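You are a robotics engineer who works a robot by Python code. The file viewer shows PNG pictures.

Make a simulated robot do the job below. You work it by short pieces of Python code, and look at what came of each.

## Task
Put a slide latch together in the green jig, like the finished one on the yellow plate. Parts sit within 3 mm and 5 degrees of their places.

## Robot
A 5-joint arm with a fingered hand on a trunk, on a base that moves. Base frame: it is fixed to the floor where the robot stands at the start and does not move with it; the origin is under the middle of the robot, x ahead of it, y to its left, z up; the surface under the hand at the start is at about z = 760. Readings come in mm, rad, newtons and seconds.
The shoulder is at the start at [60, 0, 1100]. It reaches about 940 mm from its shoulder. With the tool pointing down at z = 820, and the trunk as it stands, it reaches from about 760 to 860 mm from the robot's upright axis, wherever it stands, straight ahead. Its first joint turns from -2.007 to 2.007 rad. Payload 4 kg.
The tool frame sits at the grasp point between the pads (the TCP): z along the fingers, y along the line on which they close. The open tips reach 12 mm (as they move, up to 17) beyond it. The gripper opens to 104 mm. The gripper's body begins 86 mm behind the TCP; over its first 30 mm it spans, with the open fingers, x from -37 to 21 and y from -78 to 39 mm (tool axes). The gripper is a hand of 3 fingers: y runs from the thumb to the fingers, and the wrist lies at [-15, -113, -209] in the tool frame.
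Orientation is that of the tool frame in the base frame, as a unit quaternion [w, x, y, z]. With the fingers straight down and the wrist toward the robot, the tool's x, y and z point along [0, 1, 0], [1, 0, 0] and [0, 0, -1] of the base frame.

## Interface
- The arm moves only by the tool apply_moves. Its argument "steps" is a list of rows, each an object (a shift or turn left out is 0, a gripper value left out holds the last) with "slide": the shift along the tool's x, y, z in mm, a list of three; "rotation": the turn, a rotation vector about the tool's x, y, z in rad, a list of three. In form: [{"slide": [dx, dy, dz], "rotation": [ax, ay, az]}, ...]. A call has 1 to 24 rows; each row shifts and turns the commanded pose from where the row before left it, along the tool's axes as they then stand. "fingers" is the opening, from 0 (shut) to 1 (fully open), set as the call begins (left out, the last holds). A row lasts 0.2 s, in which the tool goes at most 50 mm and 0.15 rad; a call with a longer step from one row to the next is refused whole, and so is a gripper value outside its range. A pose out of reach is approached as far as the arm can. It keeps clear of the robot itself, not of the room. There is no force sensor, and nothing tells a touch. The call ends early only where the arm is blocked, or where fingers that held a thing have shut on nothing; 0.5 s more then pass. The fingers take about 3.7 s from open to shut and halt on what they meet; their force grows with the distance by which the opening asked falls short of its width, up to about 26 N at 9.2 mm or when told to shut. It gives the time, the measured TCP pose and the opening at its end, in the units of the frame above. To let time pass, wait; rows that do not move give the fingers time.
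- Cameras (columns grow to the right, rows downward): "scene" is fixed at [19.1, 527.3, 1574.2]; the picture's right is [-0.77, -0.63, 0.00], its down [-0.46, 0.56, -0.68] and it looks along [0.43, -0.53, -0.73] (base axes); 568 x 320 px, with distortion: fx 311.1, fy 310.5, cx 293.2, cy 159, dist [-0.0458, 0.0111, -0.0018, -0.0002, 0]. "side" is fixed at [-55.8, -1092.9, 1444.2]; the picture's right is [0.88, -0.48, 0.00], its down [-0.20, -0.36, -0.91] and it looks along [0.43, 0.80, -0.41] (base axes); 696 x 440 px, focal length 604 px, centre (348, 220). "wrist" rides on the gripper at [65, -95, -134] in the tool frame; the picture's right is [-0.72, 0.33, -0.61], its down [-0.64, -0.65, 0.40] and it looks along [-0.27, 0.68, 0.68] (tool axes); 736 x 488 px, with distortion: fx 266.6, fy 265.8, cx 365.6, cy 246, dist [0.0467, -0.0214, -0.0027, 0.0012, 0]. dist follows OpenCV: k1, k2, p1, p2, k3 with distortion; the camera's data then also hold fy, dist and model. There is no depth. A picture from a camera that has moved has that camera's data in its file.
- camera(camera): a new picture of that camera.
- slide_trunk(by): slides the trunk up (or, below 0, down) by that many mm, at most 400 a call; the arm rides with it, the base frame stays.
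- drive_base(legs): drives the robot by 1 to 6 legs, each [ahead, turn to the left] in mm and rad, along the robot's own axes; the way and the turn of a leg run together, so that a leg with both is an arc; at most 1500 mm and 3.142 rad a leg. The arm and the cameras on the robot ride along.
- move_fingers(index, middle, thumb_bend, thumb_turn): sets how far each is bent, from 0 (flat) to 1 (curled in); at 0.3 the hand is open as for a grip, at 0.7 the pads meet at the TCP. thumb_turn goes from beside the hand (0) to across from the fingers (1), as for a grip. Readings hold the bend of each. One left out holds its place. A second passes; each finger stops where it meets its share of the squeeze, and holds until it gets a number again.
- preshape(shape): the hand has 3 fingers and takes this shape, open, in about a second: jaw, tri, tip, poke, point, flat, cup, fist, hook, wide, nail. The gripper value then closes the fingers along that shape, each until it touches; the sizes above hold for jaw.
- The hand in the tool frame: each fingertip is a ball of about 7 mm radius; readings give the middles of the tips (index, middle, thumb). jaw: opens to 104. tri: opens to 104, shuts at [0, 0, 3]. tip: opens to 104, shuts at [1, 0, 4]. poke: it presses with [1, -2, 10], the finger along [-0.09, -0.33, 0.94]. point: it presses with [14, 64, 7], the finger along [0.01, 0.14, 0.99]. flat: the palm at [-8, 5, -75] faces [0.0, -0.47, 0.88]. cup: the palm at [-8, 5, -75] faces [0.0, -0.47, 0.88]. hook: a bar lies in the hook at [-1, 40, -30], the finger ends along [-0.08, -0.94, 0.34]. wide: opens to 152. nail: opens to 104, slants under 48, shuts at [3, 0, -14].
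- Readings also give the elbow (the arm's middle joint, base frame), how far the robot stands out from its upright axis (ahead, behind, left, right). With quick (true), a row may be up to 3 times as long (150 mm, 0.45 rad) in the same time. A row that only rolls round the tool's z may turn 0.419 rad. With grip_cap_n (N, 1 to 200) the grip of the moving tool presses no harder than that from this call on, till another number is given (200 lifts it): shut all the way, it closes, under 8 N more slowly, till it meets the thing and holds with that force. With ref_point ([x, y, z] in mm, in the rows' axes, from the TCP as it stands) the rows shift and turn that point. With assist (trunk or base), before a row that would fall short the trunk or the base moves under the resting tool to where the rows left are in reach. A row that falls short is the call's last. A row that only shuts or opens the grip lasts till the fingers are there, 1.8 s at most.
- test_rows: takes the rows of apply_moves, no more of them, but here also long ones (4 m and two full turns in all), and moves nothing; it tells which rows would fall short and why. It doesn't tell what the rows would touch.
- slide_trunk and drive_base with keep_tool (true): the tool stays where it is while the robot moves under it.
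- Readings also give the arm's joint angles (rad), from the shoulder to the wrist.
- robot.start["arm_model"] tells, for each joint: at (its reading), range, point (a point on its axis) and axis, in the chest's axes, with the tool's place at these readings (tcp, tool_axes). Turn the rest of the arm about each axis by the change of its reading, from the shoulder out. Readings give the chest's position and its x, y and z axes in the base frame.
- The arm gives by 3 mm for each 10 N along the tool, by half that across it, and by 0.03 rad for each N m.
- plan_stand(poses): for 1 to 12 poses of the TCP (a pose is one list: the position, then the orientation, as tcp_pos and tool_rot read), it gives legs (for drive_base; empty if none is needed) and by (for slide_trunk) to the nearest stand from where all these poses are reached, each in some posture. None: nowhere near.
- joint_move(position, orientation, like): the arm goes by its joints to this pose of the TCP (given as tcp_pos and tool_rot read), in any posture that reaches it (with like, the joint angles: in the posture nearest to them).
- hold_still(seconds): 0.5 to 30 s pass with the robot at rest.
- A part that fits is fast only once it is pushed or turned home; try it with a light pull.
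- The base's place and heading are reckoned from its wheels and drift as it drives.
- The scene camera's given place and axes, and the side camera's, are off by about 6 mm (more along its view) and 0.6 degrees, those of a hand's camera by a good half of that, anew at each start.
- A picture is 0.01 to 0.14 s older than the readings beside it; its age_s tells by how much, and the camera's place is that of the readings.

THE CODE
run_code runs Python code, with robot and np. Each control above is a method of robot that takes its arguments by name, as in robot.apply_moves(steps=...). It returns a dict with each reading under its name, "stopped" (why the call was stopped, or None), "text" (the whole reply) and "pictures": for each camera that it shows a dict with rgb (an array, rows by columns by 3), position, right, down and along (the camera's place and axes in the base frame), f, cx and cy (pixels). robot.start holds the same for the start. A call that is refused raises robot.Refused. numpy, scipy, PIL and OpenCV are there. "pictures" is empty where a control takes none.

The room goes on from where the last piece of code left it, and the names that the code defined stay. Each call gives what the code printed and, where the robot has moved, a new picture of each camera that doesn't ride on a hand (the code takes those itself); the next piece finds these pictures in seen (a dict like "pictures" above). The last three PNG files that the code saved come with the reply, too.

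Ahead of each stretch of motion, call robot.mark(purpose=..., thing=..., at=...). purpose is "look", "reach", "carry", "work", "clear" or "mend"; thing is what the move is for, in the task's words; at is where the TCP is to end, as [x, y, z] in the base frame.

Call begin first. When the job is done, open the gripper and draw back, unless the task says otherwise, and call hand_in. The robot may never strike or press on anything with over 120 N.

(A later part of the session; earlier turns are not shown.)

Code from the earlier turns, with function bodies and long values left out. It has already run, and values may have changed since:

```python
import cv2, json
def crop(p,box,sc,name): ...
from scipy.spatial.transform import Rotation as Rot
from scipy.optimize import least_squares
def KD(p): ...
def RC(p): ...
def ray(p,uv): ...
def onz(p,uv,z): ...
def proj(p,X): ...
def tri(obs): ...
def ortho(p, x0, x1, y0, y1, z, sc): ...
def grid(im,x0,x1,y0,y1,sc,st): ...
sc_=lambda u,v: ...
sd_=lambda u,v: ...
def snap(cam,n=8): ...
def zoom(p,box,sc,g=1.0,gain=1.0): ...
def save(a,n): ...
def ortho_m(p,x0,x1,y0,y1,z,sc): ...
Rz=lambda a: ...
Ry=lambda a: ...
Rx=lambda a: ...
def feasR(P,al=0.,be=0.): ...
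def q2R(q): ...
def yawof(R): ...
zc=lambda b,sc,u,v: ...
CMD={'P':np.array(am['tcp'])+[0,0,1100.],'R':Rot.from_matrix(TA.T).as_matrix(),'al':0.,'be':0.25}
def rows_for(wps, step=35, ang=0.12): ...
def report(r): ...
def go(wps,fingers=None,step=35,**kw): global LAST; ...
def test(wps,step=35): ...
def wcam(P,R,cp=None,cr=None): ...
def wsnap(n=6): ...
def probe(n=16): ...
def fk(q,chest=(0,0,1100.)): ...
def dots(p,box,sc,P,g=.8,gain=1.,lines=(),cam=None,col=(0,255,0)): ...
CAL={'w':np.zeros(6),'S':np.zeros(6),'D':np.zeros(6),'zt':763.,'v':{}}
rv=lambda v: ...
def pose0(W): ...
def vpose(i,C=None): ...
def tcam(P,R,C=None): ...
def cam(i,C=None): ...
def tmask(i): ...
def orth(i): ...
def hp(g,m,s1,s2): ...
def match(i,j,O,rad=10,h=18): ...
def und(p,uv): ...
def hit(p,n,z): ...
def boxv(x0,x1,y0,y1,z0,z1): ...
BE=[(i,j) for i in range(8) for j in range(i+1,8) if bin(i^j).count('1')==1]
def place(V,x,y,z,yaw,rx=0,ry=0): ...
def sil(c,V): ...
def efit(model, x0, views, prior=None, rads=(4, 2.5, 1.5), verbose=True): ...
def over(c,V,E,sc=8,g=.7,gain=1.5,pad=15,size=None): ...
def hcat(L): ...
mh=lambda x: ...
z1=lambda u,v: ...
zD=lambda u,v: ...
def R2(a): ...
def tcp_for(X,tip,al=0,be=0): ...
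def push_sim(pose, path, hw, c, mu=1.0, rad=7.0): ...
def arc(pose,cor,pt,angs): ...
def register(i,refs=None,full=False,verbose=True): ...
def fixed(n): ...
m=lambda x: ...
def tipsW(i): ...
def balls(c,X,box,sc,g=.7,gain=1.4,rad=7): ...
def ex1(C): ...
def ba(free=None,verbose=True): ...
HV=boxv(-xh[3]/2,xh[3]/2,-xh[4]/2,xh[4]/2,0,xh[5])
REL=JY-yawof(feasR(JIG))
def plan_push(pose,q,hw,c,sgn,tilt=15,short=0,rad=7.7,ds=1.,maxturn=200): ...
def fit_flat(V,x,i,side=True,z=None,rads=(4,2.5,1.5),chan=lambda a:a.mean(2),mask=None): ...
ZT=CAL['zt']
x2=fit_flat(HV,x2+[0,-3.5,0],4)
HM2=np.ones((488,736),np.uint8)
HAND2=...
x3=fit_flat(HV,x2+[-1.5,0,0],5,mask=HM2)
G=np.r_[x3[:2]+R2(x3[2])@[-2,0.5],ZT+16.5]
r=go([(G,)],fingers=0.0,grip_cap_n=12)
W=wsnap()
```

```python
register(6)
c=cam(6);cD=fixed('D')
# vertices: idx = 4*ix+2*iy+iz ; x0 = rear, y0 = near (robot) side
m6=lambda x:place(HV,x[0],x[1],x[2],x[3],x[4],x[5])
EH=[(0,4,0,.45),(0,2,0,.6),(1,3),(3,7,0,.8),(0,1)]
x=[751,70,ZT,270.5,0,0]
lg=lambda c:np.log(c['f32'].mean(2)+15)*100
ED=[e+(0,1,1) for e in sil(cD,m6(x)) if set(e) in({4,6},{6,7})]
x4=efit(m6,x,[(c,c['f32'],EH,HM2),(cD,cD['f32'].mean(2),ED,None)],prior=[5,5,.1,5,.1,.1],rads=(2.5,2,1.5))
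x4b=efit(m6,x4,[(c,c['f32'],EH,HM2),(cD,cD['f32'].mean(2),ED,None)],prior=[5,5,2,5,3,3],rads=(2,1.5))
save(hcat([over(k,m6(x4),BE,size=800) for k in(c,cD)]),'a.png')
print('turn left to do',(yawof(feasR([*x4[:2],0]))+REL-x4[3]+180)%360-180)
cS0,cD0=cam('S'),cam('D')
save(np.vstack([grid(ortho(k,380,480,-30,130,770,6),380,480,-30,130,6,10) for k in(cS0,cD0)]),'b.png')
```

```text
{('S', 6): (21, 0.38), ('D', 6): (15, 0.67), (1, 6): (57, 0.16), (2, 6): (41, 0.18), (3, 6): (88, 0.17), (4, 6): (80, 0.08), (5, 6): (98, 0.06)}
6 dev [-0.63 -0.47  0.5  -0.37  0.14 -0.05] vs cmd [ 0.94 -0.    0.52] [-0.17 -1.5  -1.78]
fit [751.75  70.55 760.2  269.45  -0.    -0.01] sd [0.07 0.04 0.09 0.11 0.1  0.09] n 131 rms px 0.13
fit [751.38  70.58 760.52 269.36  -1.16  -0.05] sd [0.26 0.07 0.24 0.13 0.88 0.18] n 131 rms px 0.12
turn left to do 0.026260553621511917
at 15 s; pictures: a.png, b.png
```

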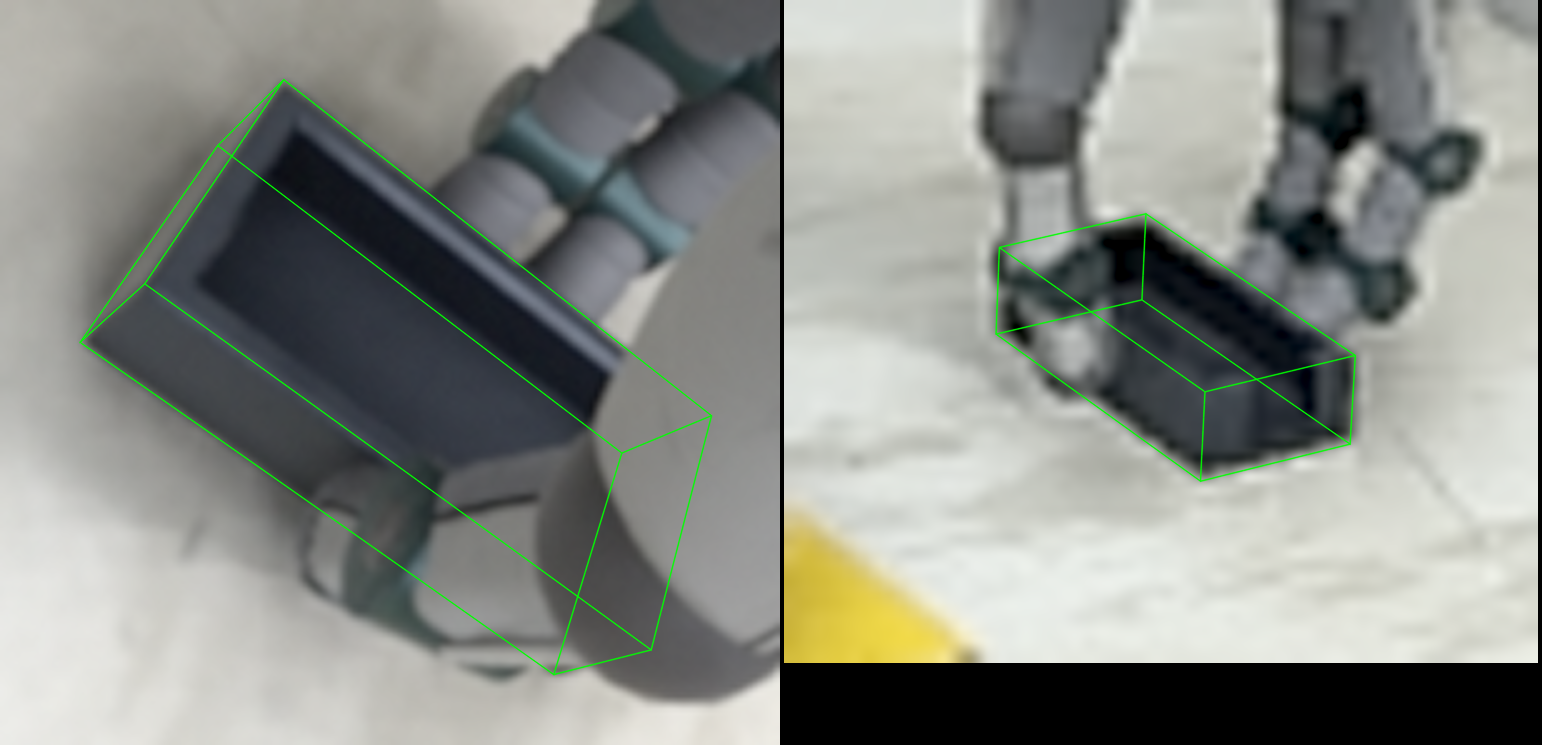

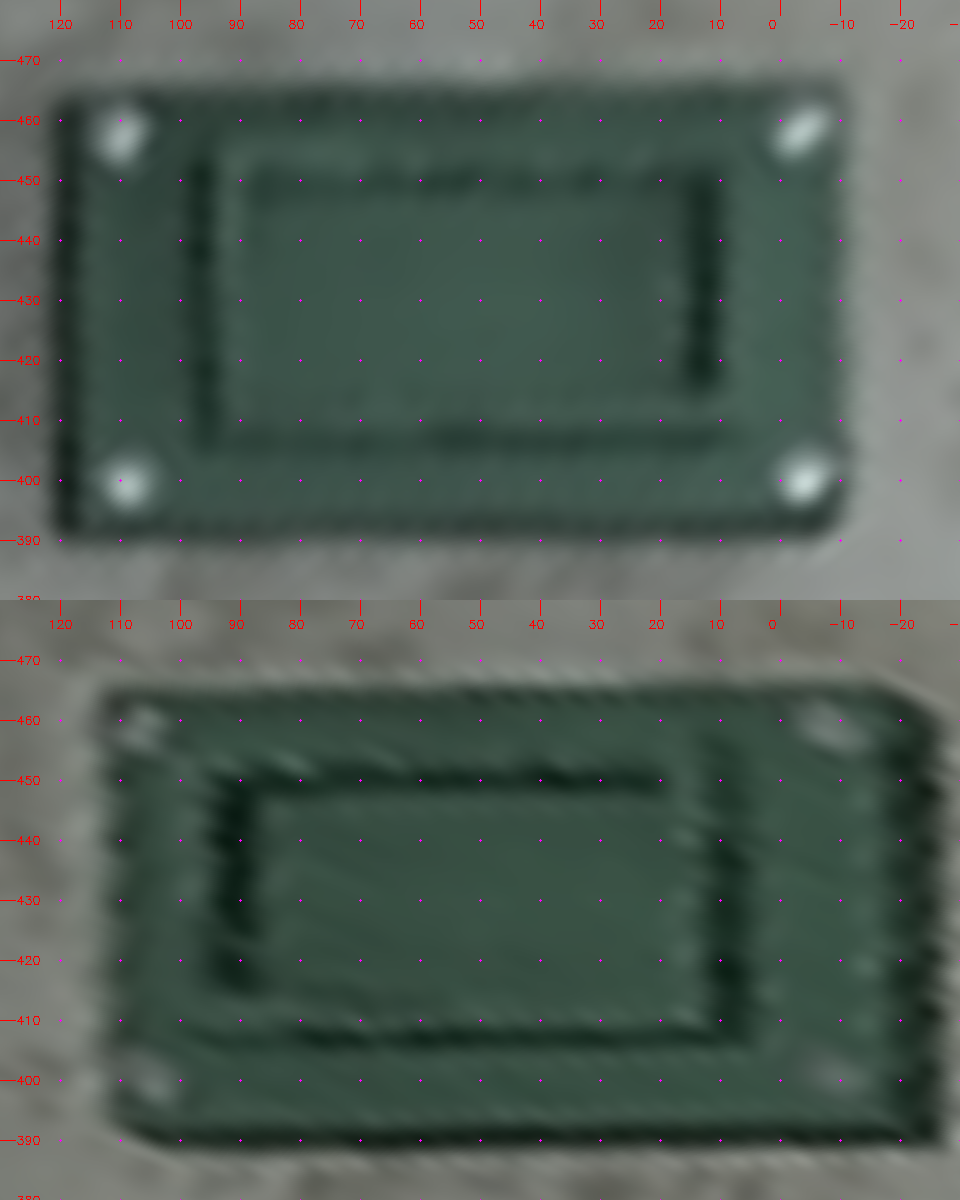

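```python
P6,R6=vpose(6)
def toolpose(x,P,R): return R.T@(np.array(x[:3])-P),R.T@Rz(np.radians(x[3]))@Rx(np.radians(x[4]))@Ry(np.radians(x[5]))
def worldpose(t,P,R):
    e=Rot.from_matrix(R@t[1]).as_euler('ZXY',degrees=True);return np.r_[P+R@t[0],e[0]%360,e[1],e[2]]
TH=toolpose(x4,P6,R6);print(TH[0])
robot.mark(purpose='carry',thing='latch housing',at=[431,51,783])
p=CMD['P']
r=go([(p+[0,0,10],0,3.5,10),(p+[-6,0,35],),(p+[-30,-2,58],),(p+[-65,-4,68],),([500,54,845],),([460,52,838],)],step=40)
W=wsnap();save(zoom(W,(0,0,736,488),2,.8),'a.png');save(zoom(W,(170,220,420,420),6,.7,1.5),'b.png');register(7,full=True)
```

```text
[ 0.09 -0.86 17.03]
t 18.0 cmd [460.  52. 838.] meas [461.   50.9 836.8] d [ 1.  -1.1 -1.2] drot mrad [ 2.77 -1.69 -0.3 ] gap 29.2 tips [[6.5, 20.9, 3.9], [-11.0, 20.7, 4.0], [0.2, -25.0, 3.3]] bend [0.59, 0.59, 0.57, 1.0] stop None chest [0.8, 0.6, 1100.0]
wrist view 7
{('S', 7): (103, 0.25), ('D', 7): (77, 0.37), (0, 7): (4, 0.25), (1, 7): (64, 0.15), (2, 7): (56, 0.18), (3, 7): (73, 0.17), (4, 7): (91, 0.13), (5, 7): (73, 0.18), (6, 7): (72, 0.17)}
w [-2.56  3.77  7.5   2.97  3.84 -4.65] [0.41 0.49 0.5  1.07 0.91 1.14] 
S [ 3.38 -3.13 -4.52  9.38 -1.58 -5.47] D [-3.12  0.08 -0.69  0.42 -0.96  1.65] zt 759.9227719183293 0.5586895538960535 tips [array([-0.44,  1.47]), array([-0.1 , -0.01]), array([ 2.02, -5.78])]
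3 dev [-0.16 -0.22 -0.19  0.36  0.02 -0.24] vs cmd [-0.58 -0.36 -0.59] [-0.28 -0.16  1.3 ]
4 dev [ 0.07  0.05 -0.23 -0.08 -0.04  0.42] vs cmd [0.26 0.12 0.  ] [-1.38  1.34  2.46]
5 dev [-0.26 -0.14 -0.13 -0.36 -0.49 -0.33] vs cmd [ 1.33 -0.27 -0.33] [ 0.48 -0.5   0.97]
6 dev [-0.55 -0.26  0.28  0.05 -0.14 -0.03] vs cmd [1.02 0.2  0.31] [ 0.25 -1.78 -1.76]
7 dev [ 0.72 -0.11  0.71 -1.24  1.84  1.71] vs cmd [ 1.27 -0.75 -0.45] [ 0.51 -0.14  1.83]
at 18 s; pictures: scene, side, a.png, b.png
```

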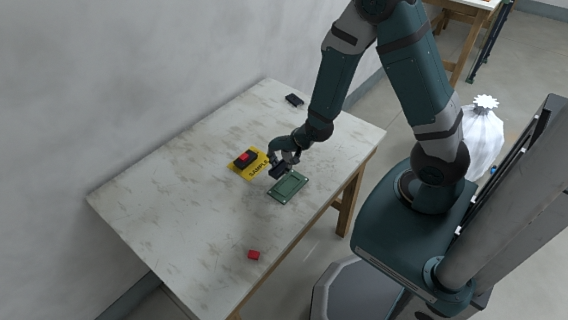

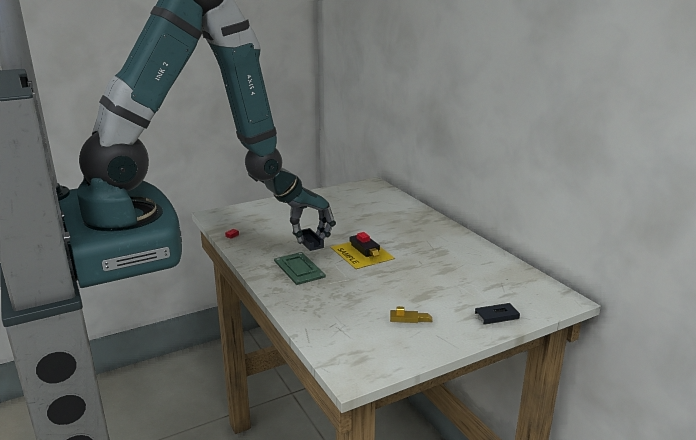

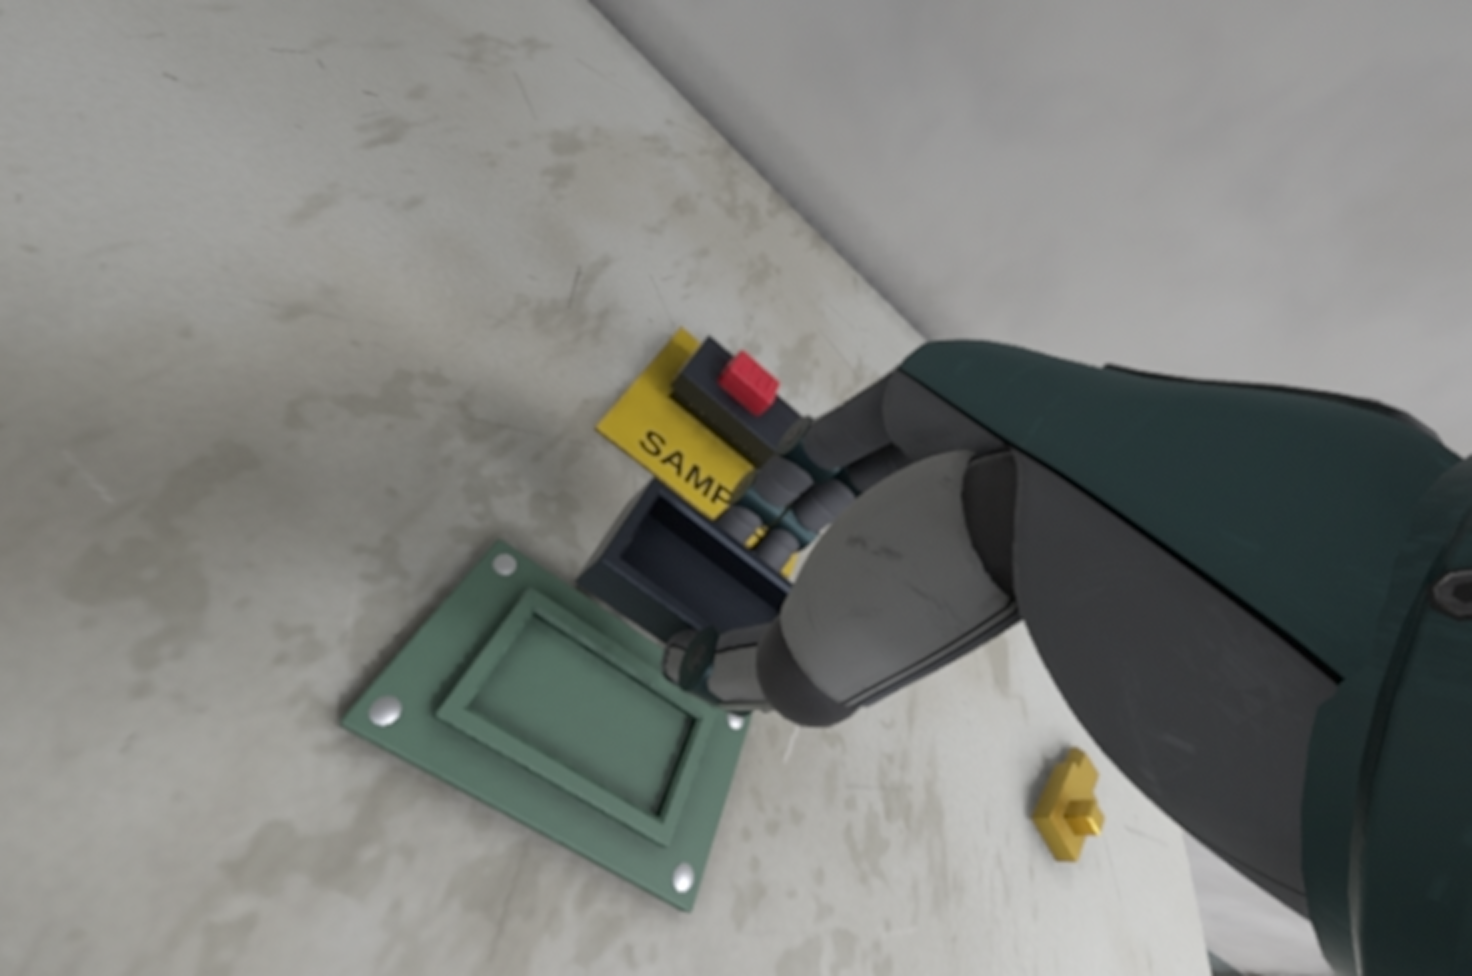

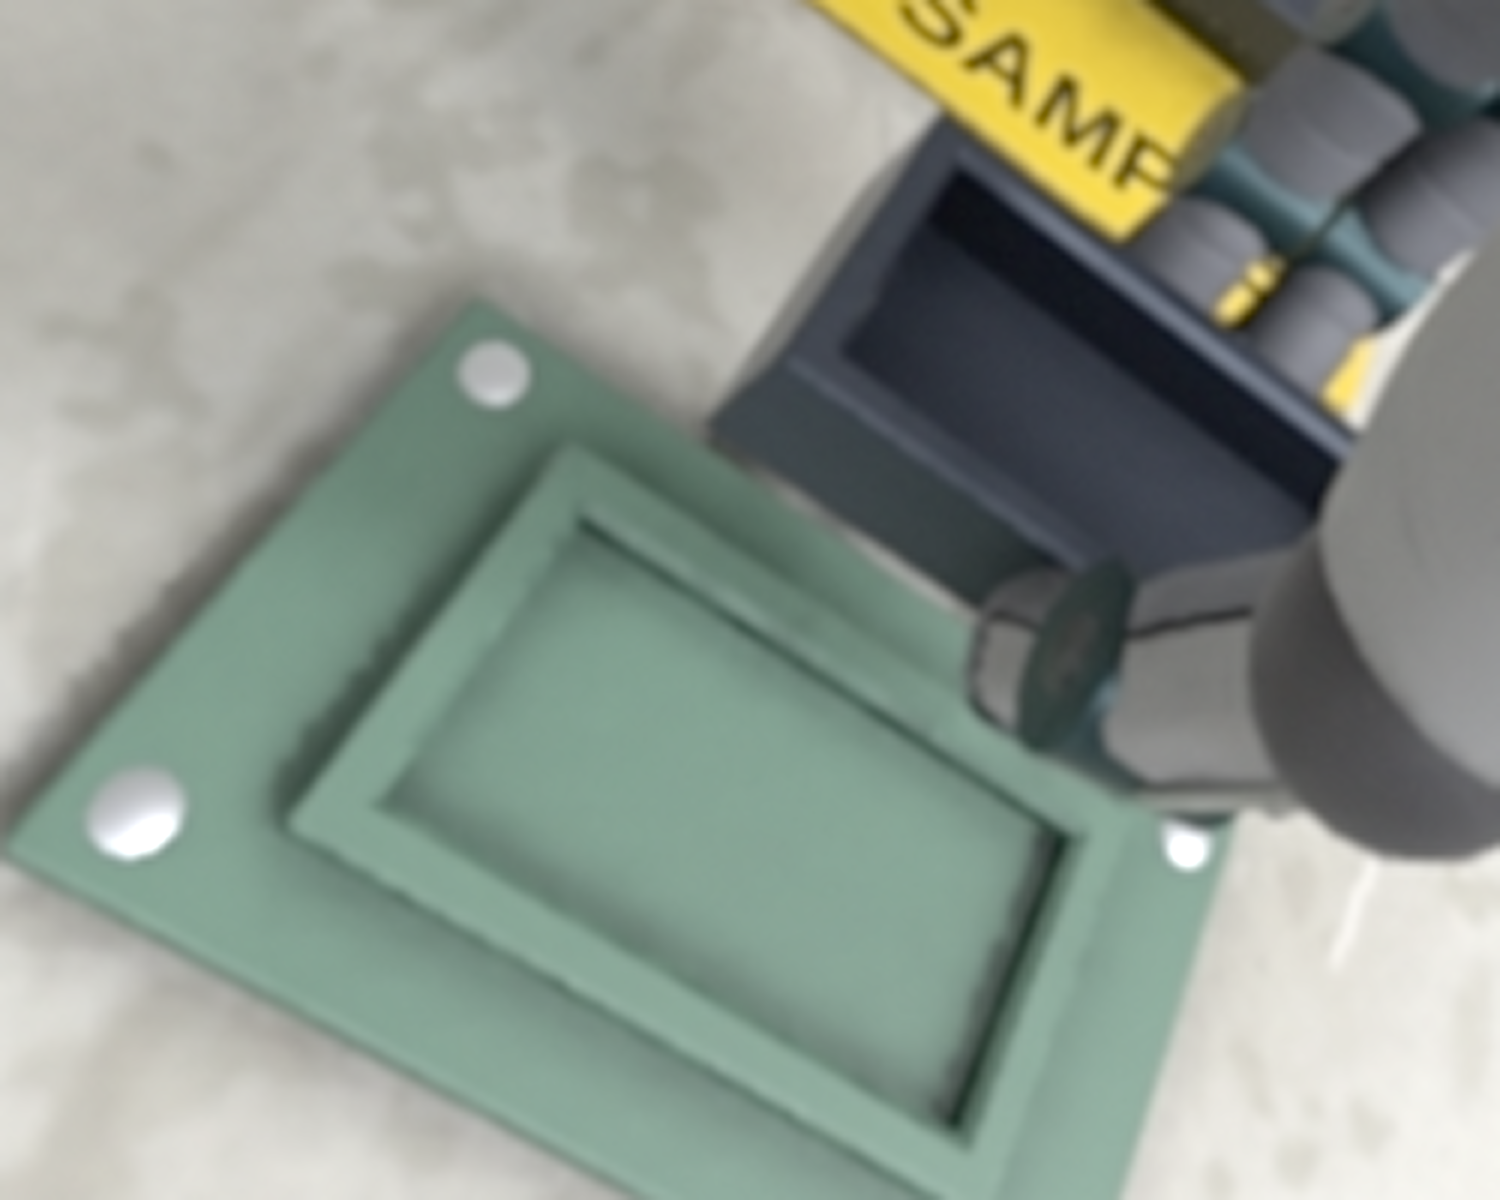

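```python
ZT=CAL['zt'];c=cam(7);cS0,cD0=cam('S'),cam('D')
def blob(c,uv,r):
    a=c['f32'][...,0];u,v=int(round(uv[0])),int(round(uv[1]));p=a[v-r:v+r+1,u-r:u+r+1];Y,X=np.mgrid[-r:r+1,-r:r+1];ins=np.hypot(X,Y)<=r
    bg=np.median(p[ins&(np.hypot(X,Y)>r-1.5)]);w=np.clip((p-bg-8)/45,0,1)*ins;return np.array([u+(w*X).sum()/w.sum(),v+(w*Y).sum()/w.sum()])
z7=lambda u,v:zc((170,220),6,u,v)
sw=[z7(1187,843),blob(c,(341,438),10),blob(c,(192.5,355),11),blob(c,(252,282),8)]
so_=[((1133,527),(615,793)),((1297,627),(337,868)),((1035,892),(96,612)),((864,781),(365,545))]
SCR=[]
for w_,(a,b) in zip(sw,so_):
    X,e=tri([(c,w_),(c,w_),(c,w_),(cS0,zc((258,167),12,a[0]-720,a[1]-480)),(cD0,zc((270,248),12,b[0],b[1]-480))]);SCR.append(X);print(X,e)
SCR=np.array(SCR);print(SCR.mean(0))
def rect(L,W,z,x0=0): return np.array([[x0-L/2,-W/2,z],[x0+L/2,-W/2,z],[x0+L/2,W/2,z],[x0-L/2,W/2,z]])
RE=lambda o:[(o,o+1),(o+1,o+2),(o+2,o+3),(o+3,o)]
for z in(766,768,770,772):
    print(z,'plate',[onz(c,q,z)[:2] for q in(z7(2,850),z7(478,292),(345,454.5))],'rim out',[onz(c,q,z)[:2] for q in(z7(288,822),z7(570,440),(333,420.5))],'in',[onz(c,q,z)[:2] for q in(z7(370,807),z7(585,512),z7(1080,835),z7(968,1145))])
mj=lambda x:place(np.r_[rect(x[3],x[4],x[5]),rect(x[6],x[7],x[8]),rect(x[9],x[10],x[8]),rect(x[3],x[4],ZT)],x[0],x[1],0,x[2])
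xj0=[431,51.5,270.5,128,73,766,89,49,770,77,37]
save(np.vstack([grid(np.clip(ortho(c,380,480,-30,130,z,7)*1.8,0,255).astype(np.uint8),380,480,-30,130,7,10) for z in(766,770)]),'b.png')
```

```text
[459.62  -5.51 767.67] [0.1, 0.1, 0.1, 0.3, 0.4]
[402.08  -6.12 767.35] [0.2, 0.2, 0.2, 0.7, 0.2]
[400.8  107.82 768.13] [0.2, 0.2, 0.2, 0.8, 0.3]
[459.28 108.92 768.16] [0.1, 0.1, 0.1, 0.7, 0.6]
[430.45  51.28 767.82]
766 plate [array([393.81, 115.57]), array([468.13, 116.96]), array([395.77, -13.44])] rim out [array([407.51,  95.68]), array([458.62,  96.49]), array([409.39,   4.23])] in [array([412.46,  89.72]), array([451.98,  89.65]), array([452.67,   9.62]), array([414.07,   8.59])]
768 plate [array([393.55, 115.47]), array([467.14, 116.85]), array([395.5 , -12.27])] rim out [array([407.12,  95.78]), array([457.73,  96.58]), array([408.98,   5.23])] in [array([412.03,  89.88]), array([451.15,  89.81]), array([451.84,  10.57]), array([413.62,   9.55])]
770 plate [array([393.3 , 115.37]), array([466.16, 116.74]), array([395.23, -11.09])] rim out [array([406.73,  95.88]), array([456.83,  96.67]), array([408.58,   6.23])] in [array([411.59,  90.03]), array([450.33,  89.97]), array([451.01,  11.52]), array([413.16,  10.51])]
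772 plate [array([393.05, 115.28]), array([465.17, 116.63]), array([394.96,  -9.91])] rim out [array([406.34,  95.98]), array([455.94,  96.77]), array([408.17,   7.24])] in [array([411.16,  90.19]), array([449.5 ,  90.13]), array([450.17,  12.47]), array([412.71,  11.48])]
at 18 s; pictures: b.png
```

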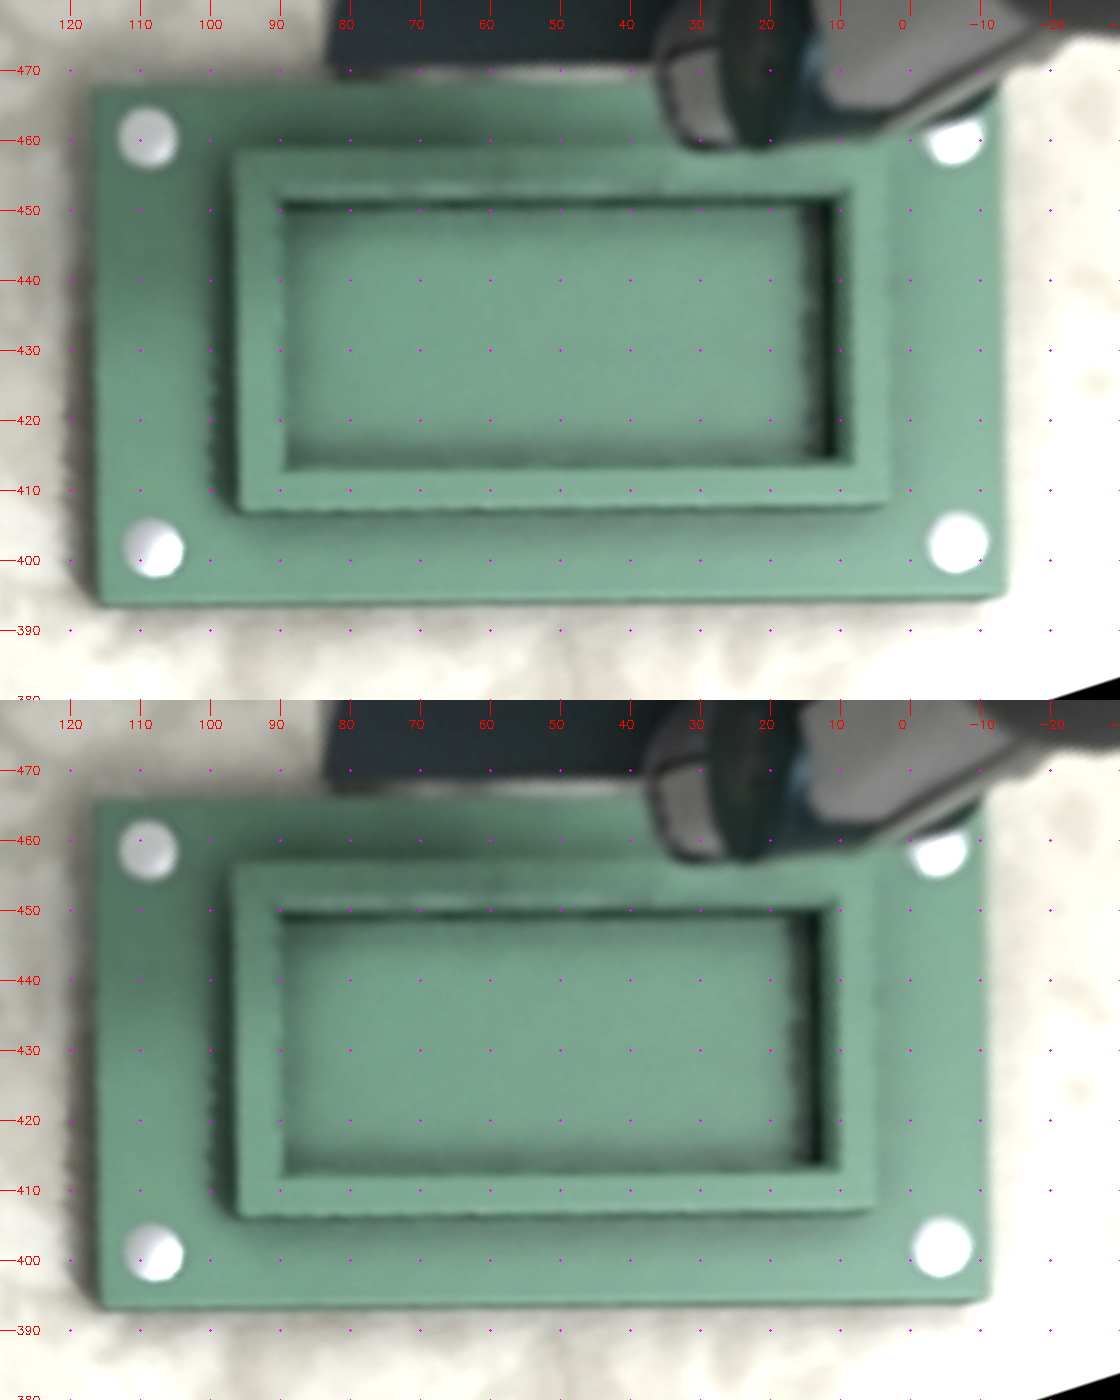

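```python
Mk=HM2.copy();cv2.fillPoly(Mk,[np.array([(283,292),(328,233),(400,290),(340,330)],np.int32)],0)
xj0=[431,51.5,270.7,128,73,766,90,50,772,79,39]
xj=efit(mj,xj0,[(c,c['f32'],[(1,2),(2,3),(3,0),(0,1),(4,5),(6,7),(7,4),(5,6),(8,9),(11,8)],Mk)],prior=[3,3,2,3,3,.5,3,3,3,3,3],rads=(2,1.5))
save(over(c,mj(xj),RE(0)+RE(4)+RE(8),size=1100,pad=5),'a.png')
def fit_held(V,T,i,E,mask,prior=(1,1,.3,1,1,1),rads=(2.5,1.5),name='b.png',EE=None,extra=()):
    P,R=vpose(i);c=cam(i);m=lambda x:place(V,*x);x0=worldpose(T,P,R);print('pred',x0)
    x=efit(m,x0,[(c,c['f32'],E,mask)]+list(extra),prior=prior,rads=rads);save(hcat([over(k,m(x),EE or BE,size=800) for k in[c]+[e[0] for e in extra]]),name);return x,toolpose(x,P,R)
xw,TH7=fit_held(HV,TH,7,EH,HM2);print(TH[0],TH7[0])
def solve_place(T,X,yaw=None,al=0,be=3.5):
    def f(v):
        w=worldpose(T,v[:3],feasR(v[:3],v[3],v[4]))
        return np.r_[(w[:3]-X)*10,(v[3]-al)*10,(v[4]-be)*10] if yaw is None else np.r_[(w[:3]-X)*10,(w[3]-yaw)*2,w[4],w[5]]
    v=least_squares(f,np.r_[X,al,be]).x;return v,worldpose(T,v[:3],feasR(v[:3],v[3],v[4]))
v,w=solve_place(TH7,np.r_[xj[:2],777]);print(v,w)
```

```text
fit [431.19  51.4  270.52 129.81  75.58 766.03  90.12  49.66 772.46  77.54  39.3 ] sd [0.15 0.13 0.02 0.31 0.19 0.49 0.22 0.13 0.48 0.21 0.11] n 656 rms px 0.16
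pred [460.4   52.38 820.56 269.81  -0.06   0.07]
fit [460.49  52.67 820.97 270.31   0.22   0.11] sd [0.2  0.06 0.21 0.14 0.75 0.16] n 116 rms px 0.21
[ 0.09 -0.86 17.03] [ 0.4  -0.77 16.64]
[431.96  49.98 793.59  -0.     3.5 ] [431.19  51.4  777.   270.47   0.25   0.12]
at 18 s; pictures: a.png, b.png
```

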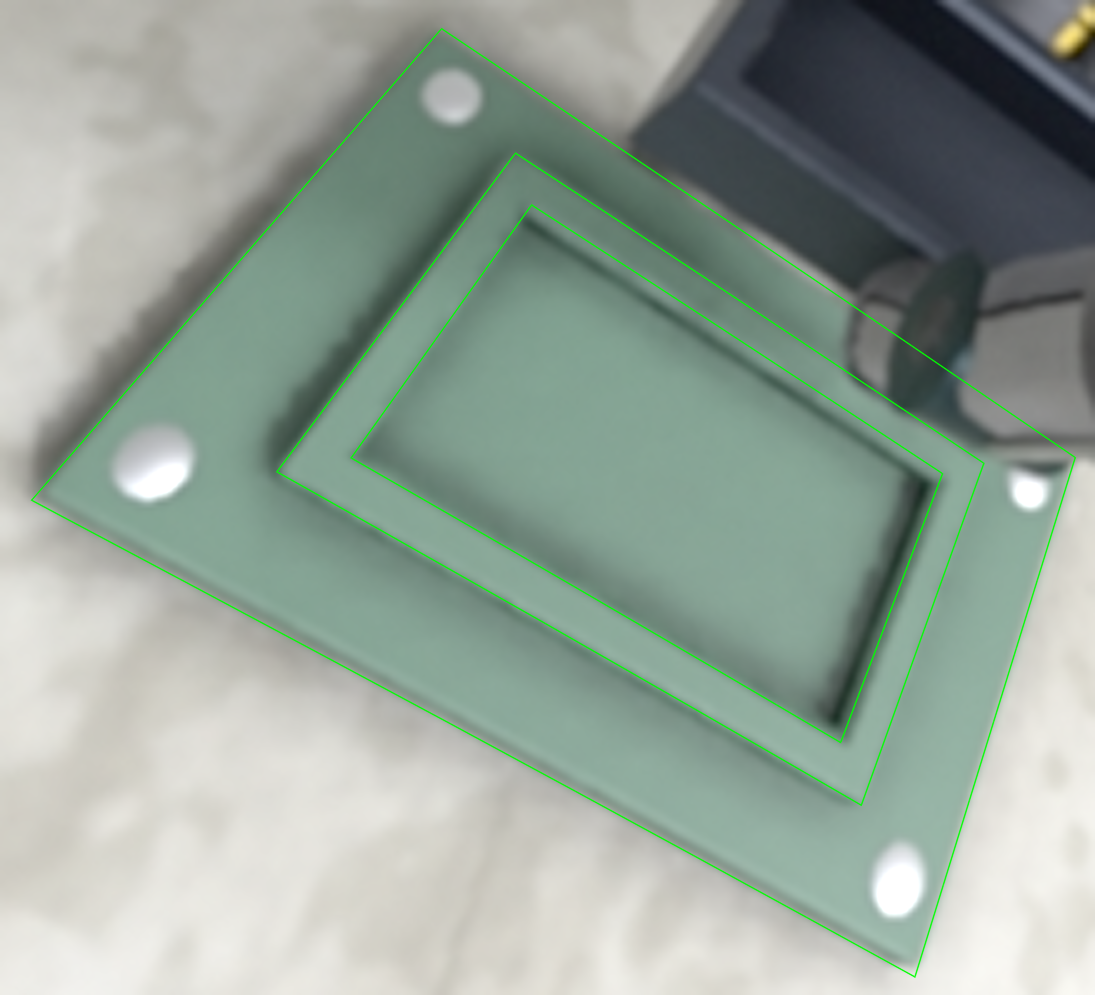

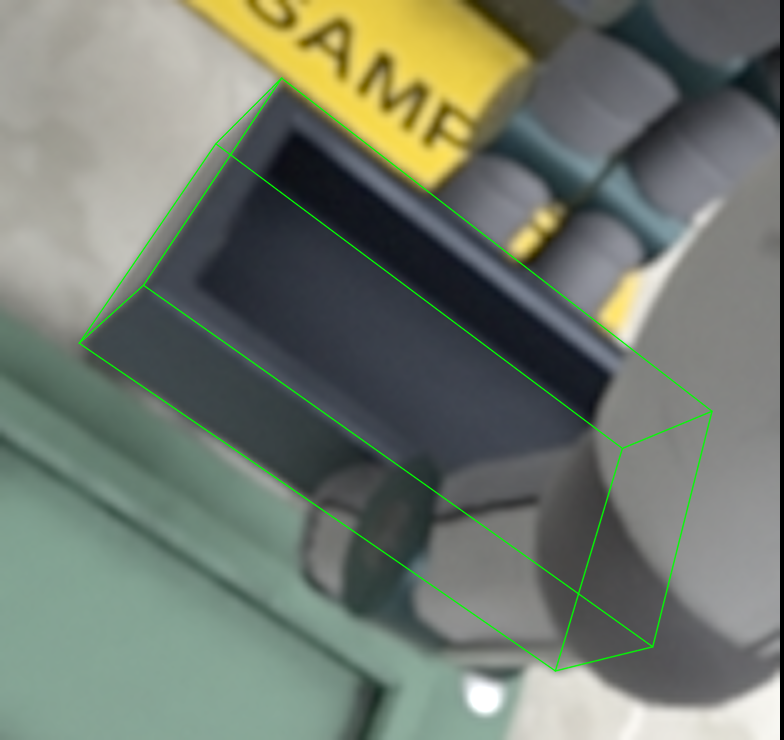

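```python
Hv=np.array([431.2,50.8,793.6])
r=go([([438,51,818],),(Hv+[0,0,9],),(Hv,)],step=30)
W=wsnap();register(8)
cD=fixed('D')
xw,TH8=fit_held(HV,TH,8,EH,HM2)
c=cam(8)
mj2=lambda x:mj(np.r_[x[:3],xj[3:8],x[3],xj[9:]])
xj2=efit(mj2,np.r_[xj[:3],xj[8]],[(c,c['f32'],[(4,5),(6,7),(7,4),(5,6),(8,9),(11,8)],Mk)],prior=[3,3,2,.1],rads=(2,1.5))
V=mj2(xj2);Vh=place(HV,*xw);Vd=Vh.copy();Vd[:,2]=772.4
save(dots(c,(225,200,420,380),6,[],.7,1.5,[(V[a],V[b]) for a,b in RE(4)+RE(8)]+[(Vd[a],Vd[b]) for a,b in BE]),'a.png')
```

```text
t 19.1 cmd [431.2  50.8 793.6] meas [432.9  49.7 794. ] d [ 1.7 -1.1  0.4] drot mrad [ 1.11 -0.24  4.27] gap 29.2 tips [[6.5, 20.9, 3.9], [-11.0, 20.7, 4.0], [0.2, -25.0, 3.3]] bend [0.59, 0.59, 0.57, 1.0] stop None chest [0.6, 0.6, 1100.0]
wrist view 8
{('S', 8): (79, 0.28), ('D', 8): (53, 0.34), (1, 8): (60, 0.23), (2, 8): (56, 0.21), (3, 8): (69, 0.2), (4, 8): (80, 0.17), (5, 8): (67, 0.23), (6, 8): (65, 0.19), (7, 8): (250, 0.13)}
8 dev [ 0.71  0.08 -0.31  0.88  0.65 -1.15] vs cmd [ 1.62 -0.41 -0.1 ] [1.33 0.26 2.15]
pred [431.93  51.52 776.51 269.98  -0.1    0.1 ]
fit [431.63  52.1  776.57 270.19   0.43   0.8 ] sd [0.23 0.06 0.22 0.18 0.82 0.19] n 113 rms px 0.12
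fit [431.37  52.03 270.66 772.53] sd [0.06 0.04 0.06 0.1 ] n 159 rms px 0.33
at 19 s; pictures: scene, side, b.png, a.png
```

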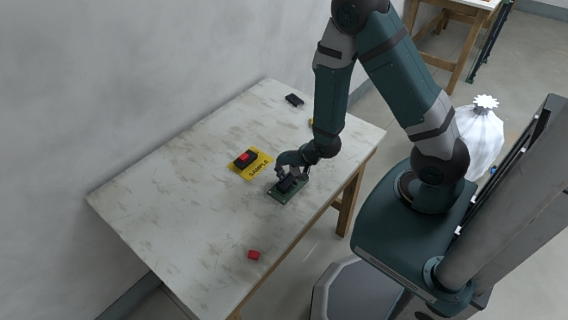

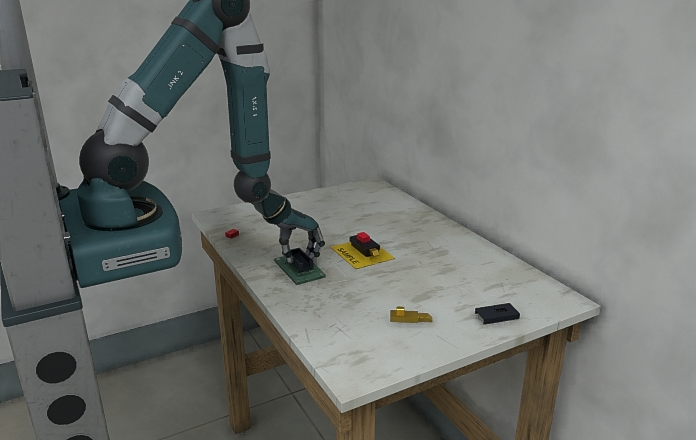

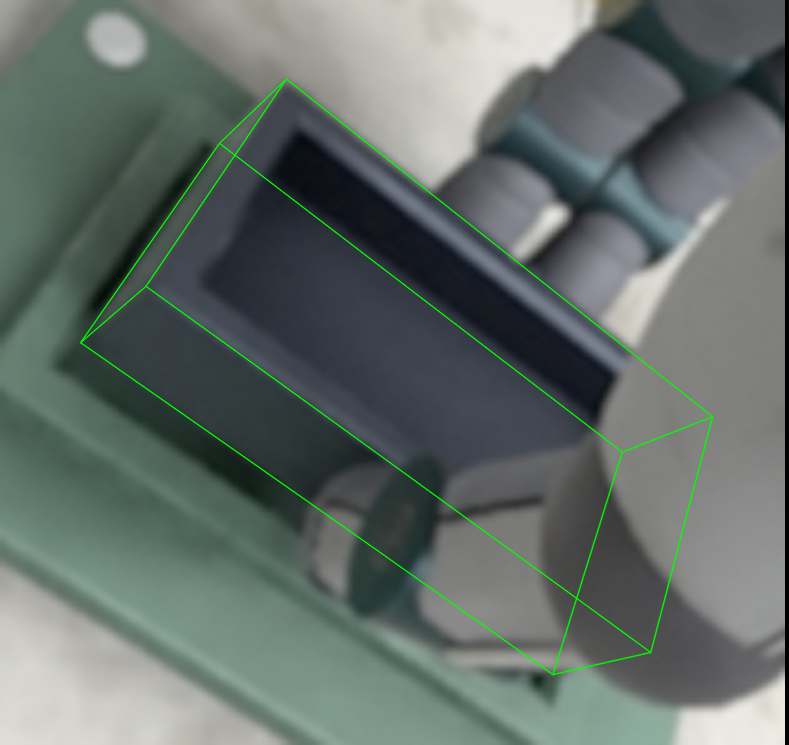

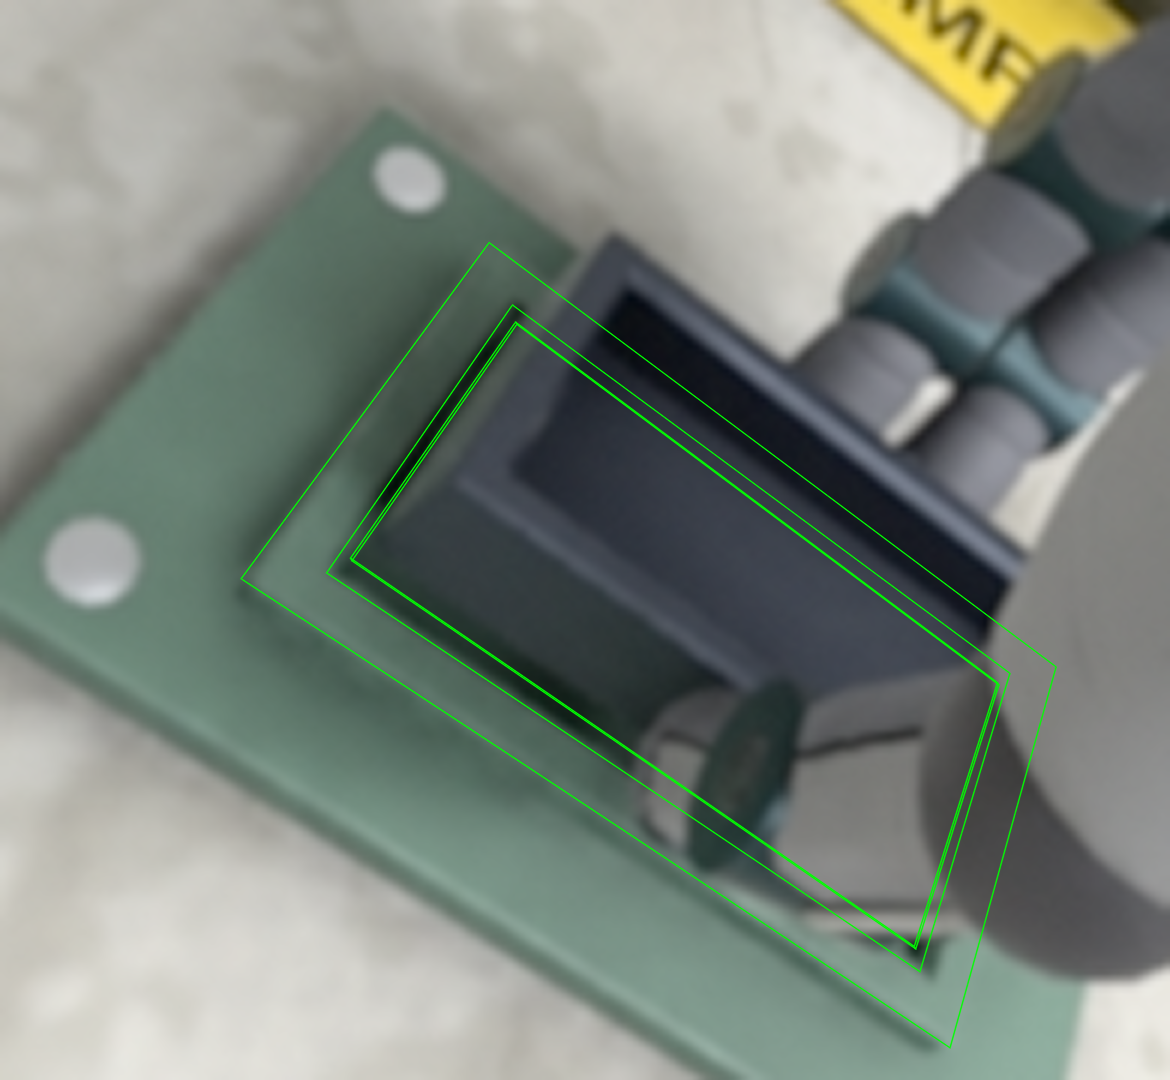

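```python
r=go([(Hv+[-.3,-.3,-4],),(Hv+[-.3,-.3,-9.8],)],step=4)
W=wsnap();register(9)
xw,TH9=fit_held(HV,TH8,9,[(1,3),(3,7,0,.8),(1,5,0,.4)],HM2)
cD=fixed('D');save(hcat([zoom(cam(9),(235,200,420,380),5,.7,1.5),over(cD,place(HV,*xw),BE,size=700)]),'a.png')
```

```text
t 20.2 cmd [430.9  50.5 783.8] meas [431.   51.  786.5] d [0.1 0.5 2.7] drot mrad [-2.95 -1.71 -0.83] gap 30.0 tips [[6.5, 20.9, 3.9], [-10.9, 20.7, 4.2], [0.8, -24.5, 2.7]] bend [0.59, 0.59, 0.57, 1.0] stop None chest [0.2, 0.9, 1100.2]
wrist view 9
{('S', 9): (73, 0.28), ('D', 9): (48, 0.36), (1, 9): (57, 0.22), (2, 9): (52, 0.24), (3, 9): (66, 0.2), (4, 9): (78, 0.18), (5, 9): (63, 0.25), (6, 9): (61, 0.2), (7, 9): (234, 0.11), (8, 9): (276, 0.09)}
9 dev [ 0.49  0.02  0.35 -0.28  0.69 -0.2 ] vs cmd [ 1.51 -0.24  2.91] [-2.89 -1.07 -0.18]
pred [431.29  51.95 769.78 270.26   0.68   0.72]
fit [432.01  52.23 769.94 271.82   2.67  -0.18] sd [0.3  0.25 0.28 0.41 0.32 0.69] n 74 rms px 0.23
at 20 s; pictures: scene, side, b.png, a.png
```

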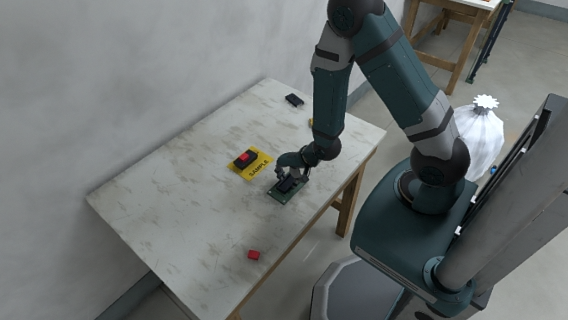

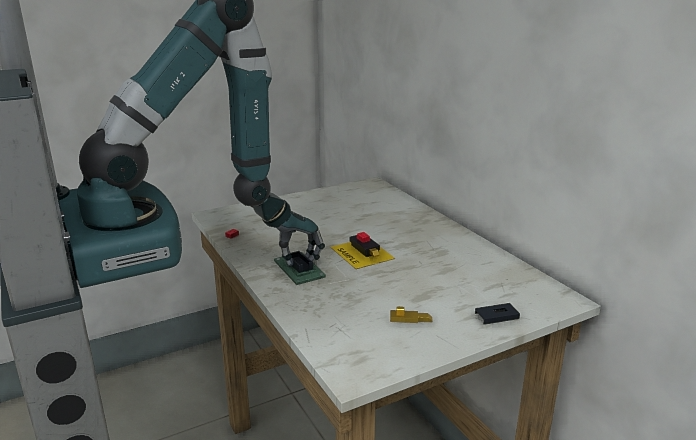

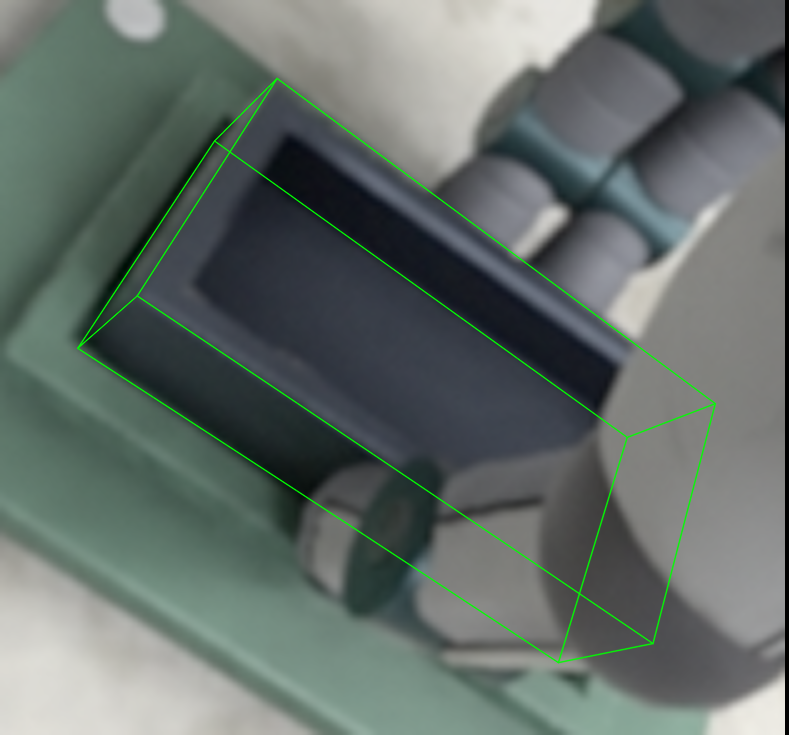

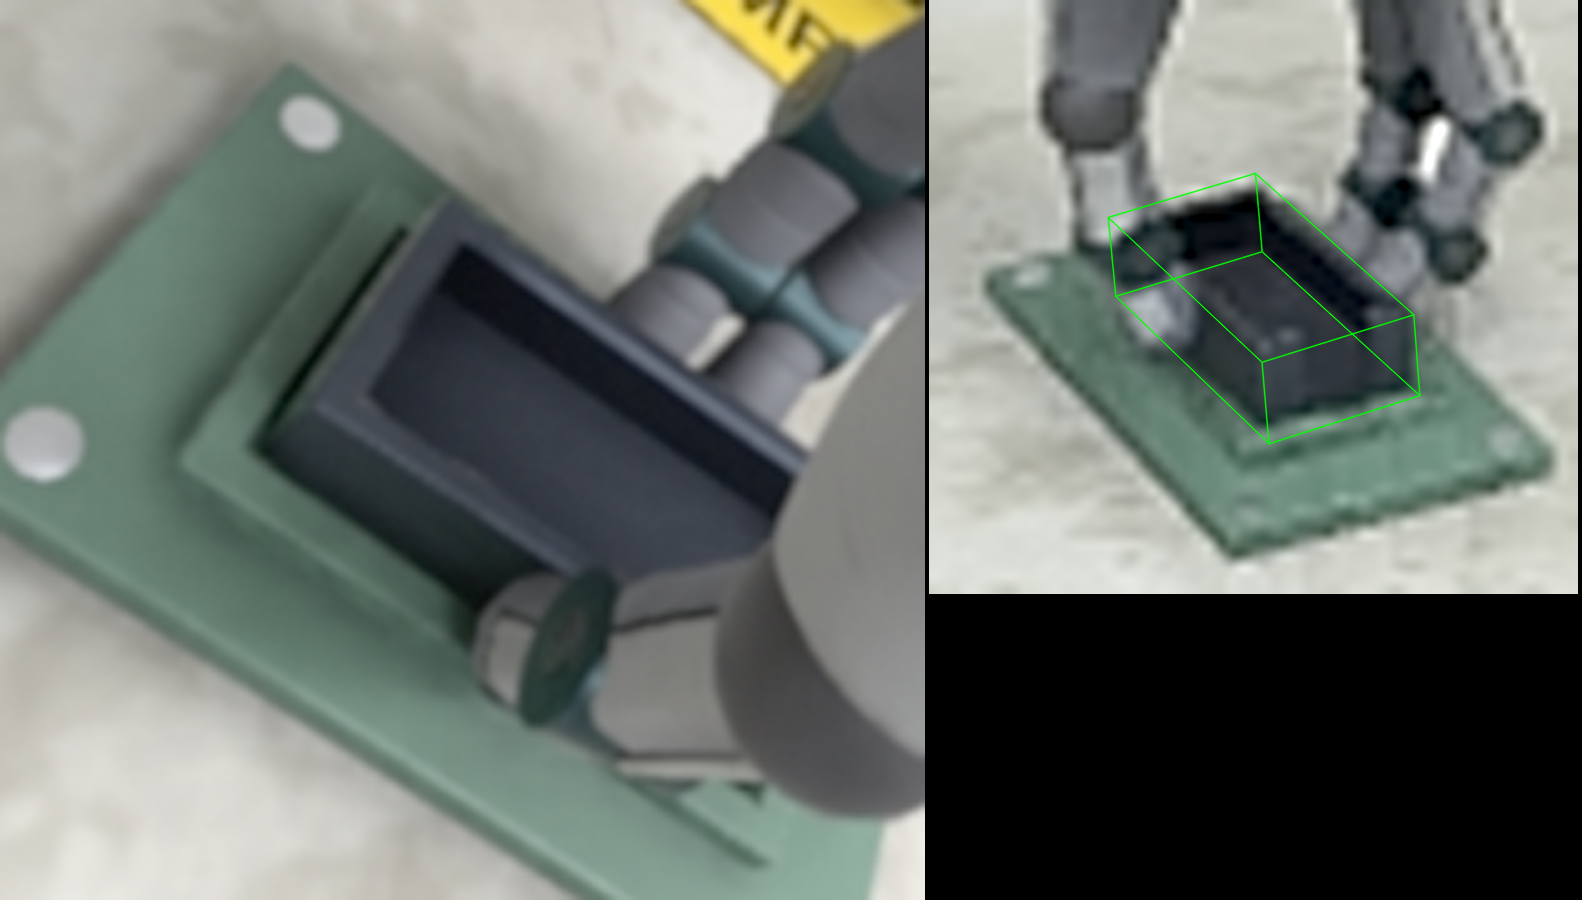

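```python
c=cam(9);m6=lambda x:place(HV,*x)
x=[431.3,52,769.7,270.5,0,-2.5]
xa=efit(m6,x,[(c,c['f32'],[(1,3),(3,7,0,.8),(1,5,0,.45)],HM2),(cD,cD['f32'],[(1,3,.35,1),(3,7,0,.45),(6,7,.3,1),(4,5,.3,.6)],None)],prior=[1,1,1,1,2,3],rads=(2,1.5,1.2))
save(hcat([over(k,m6(xa),BE,size=800) for k in(c,cD)]),'a.png')
save(np.vstack([grid(np.clip(ortho(k,390,470,-10,110,772.4,8)*2.,0,255).astype(np.uint8),390,470,-10,110,8,10) for k in(cam(7),cam(9))]),'b.png')
```

```text
fit [433.44  52.55 769.08 270.62   4.37  -3.3 ] sd [0.34 0.18 0.44 0.2  0.31 0.53] n 109 rms px 0.22
at 20 s; pictures: a.png, b.png
```

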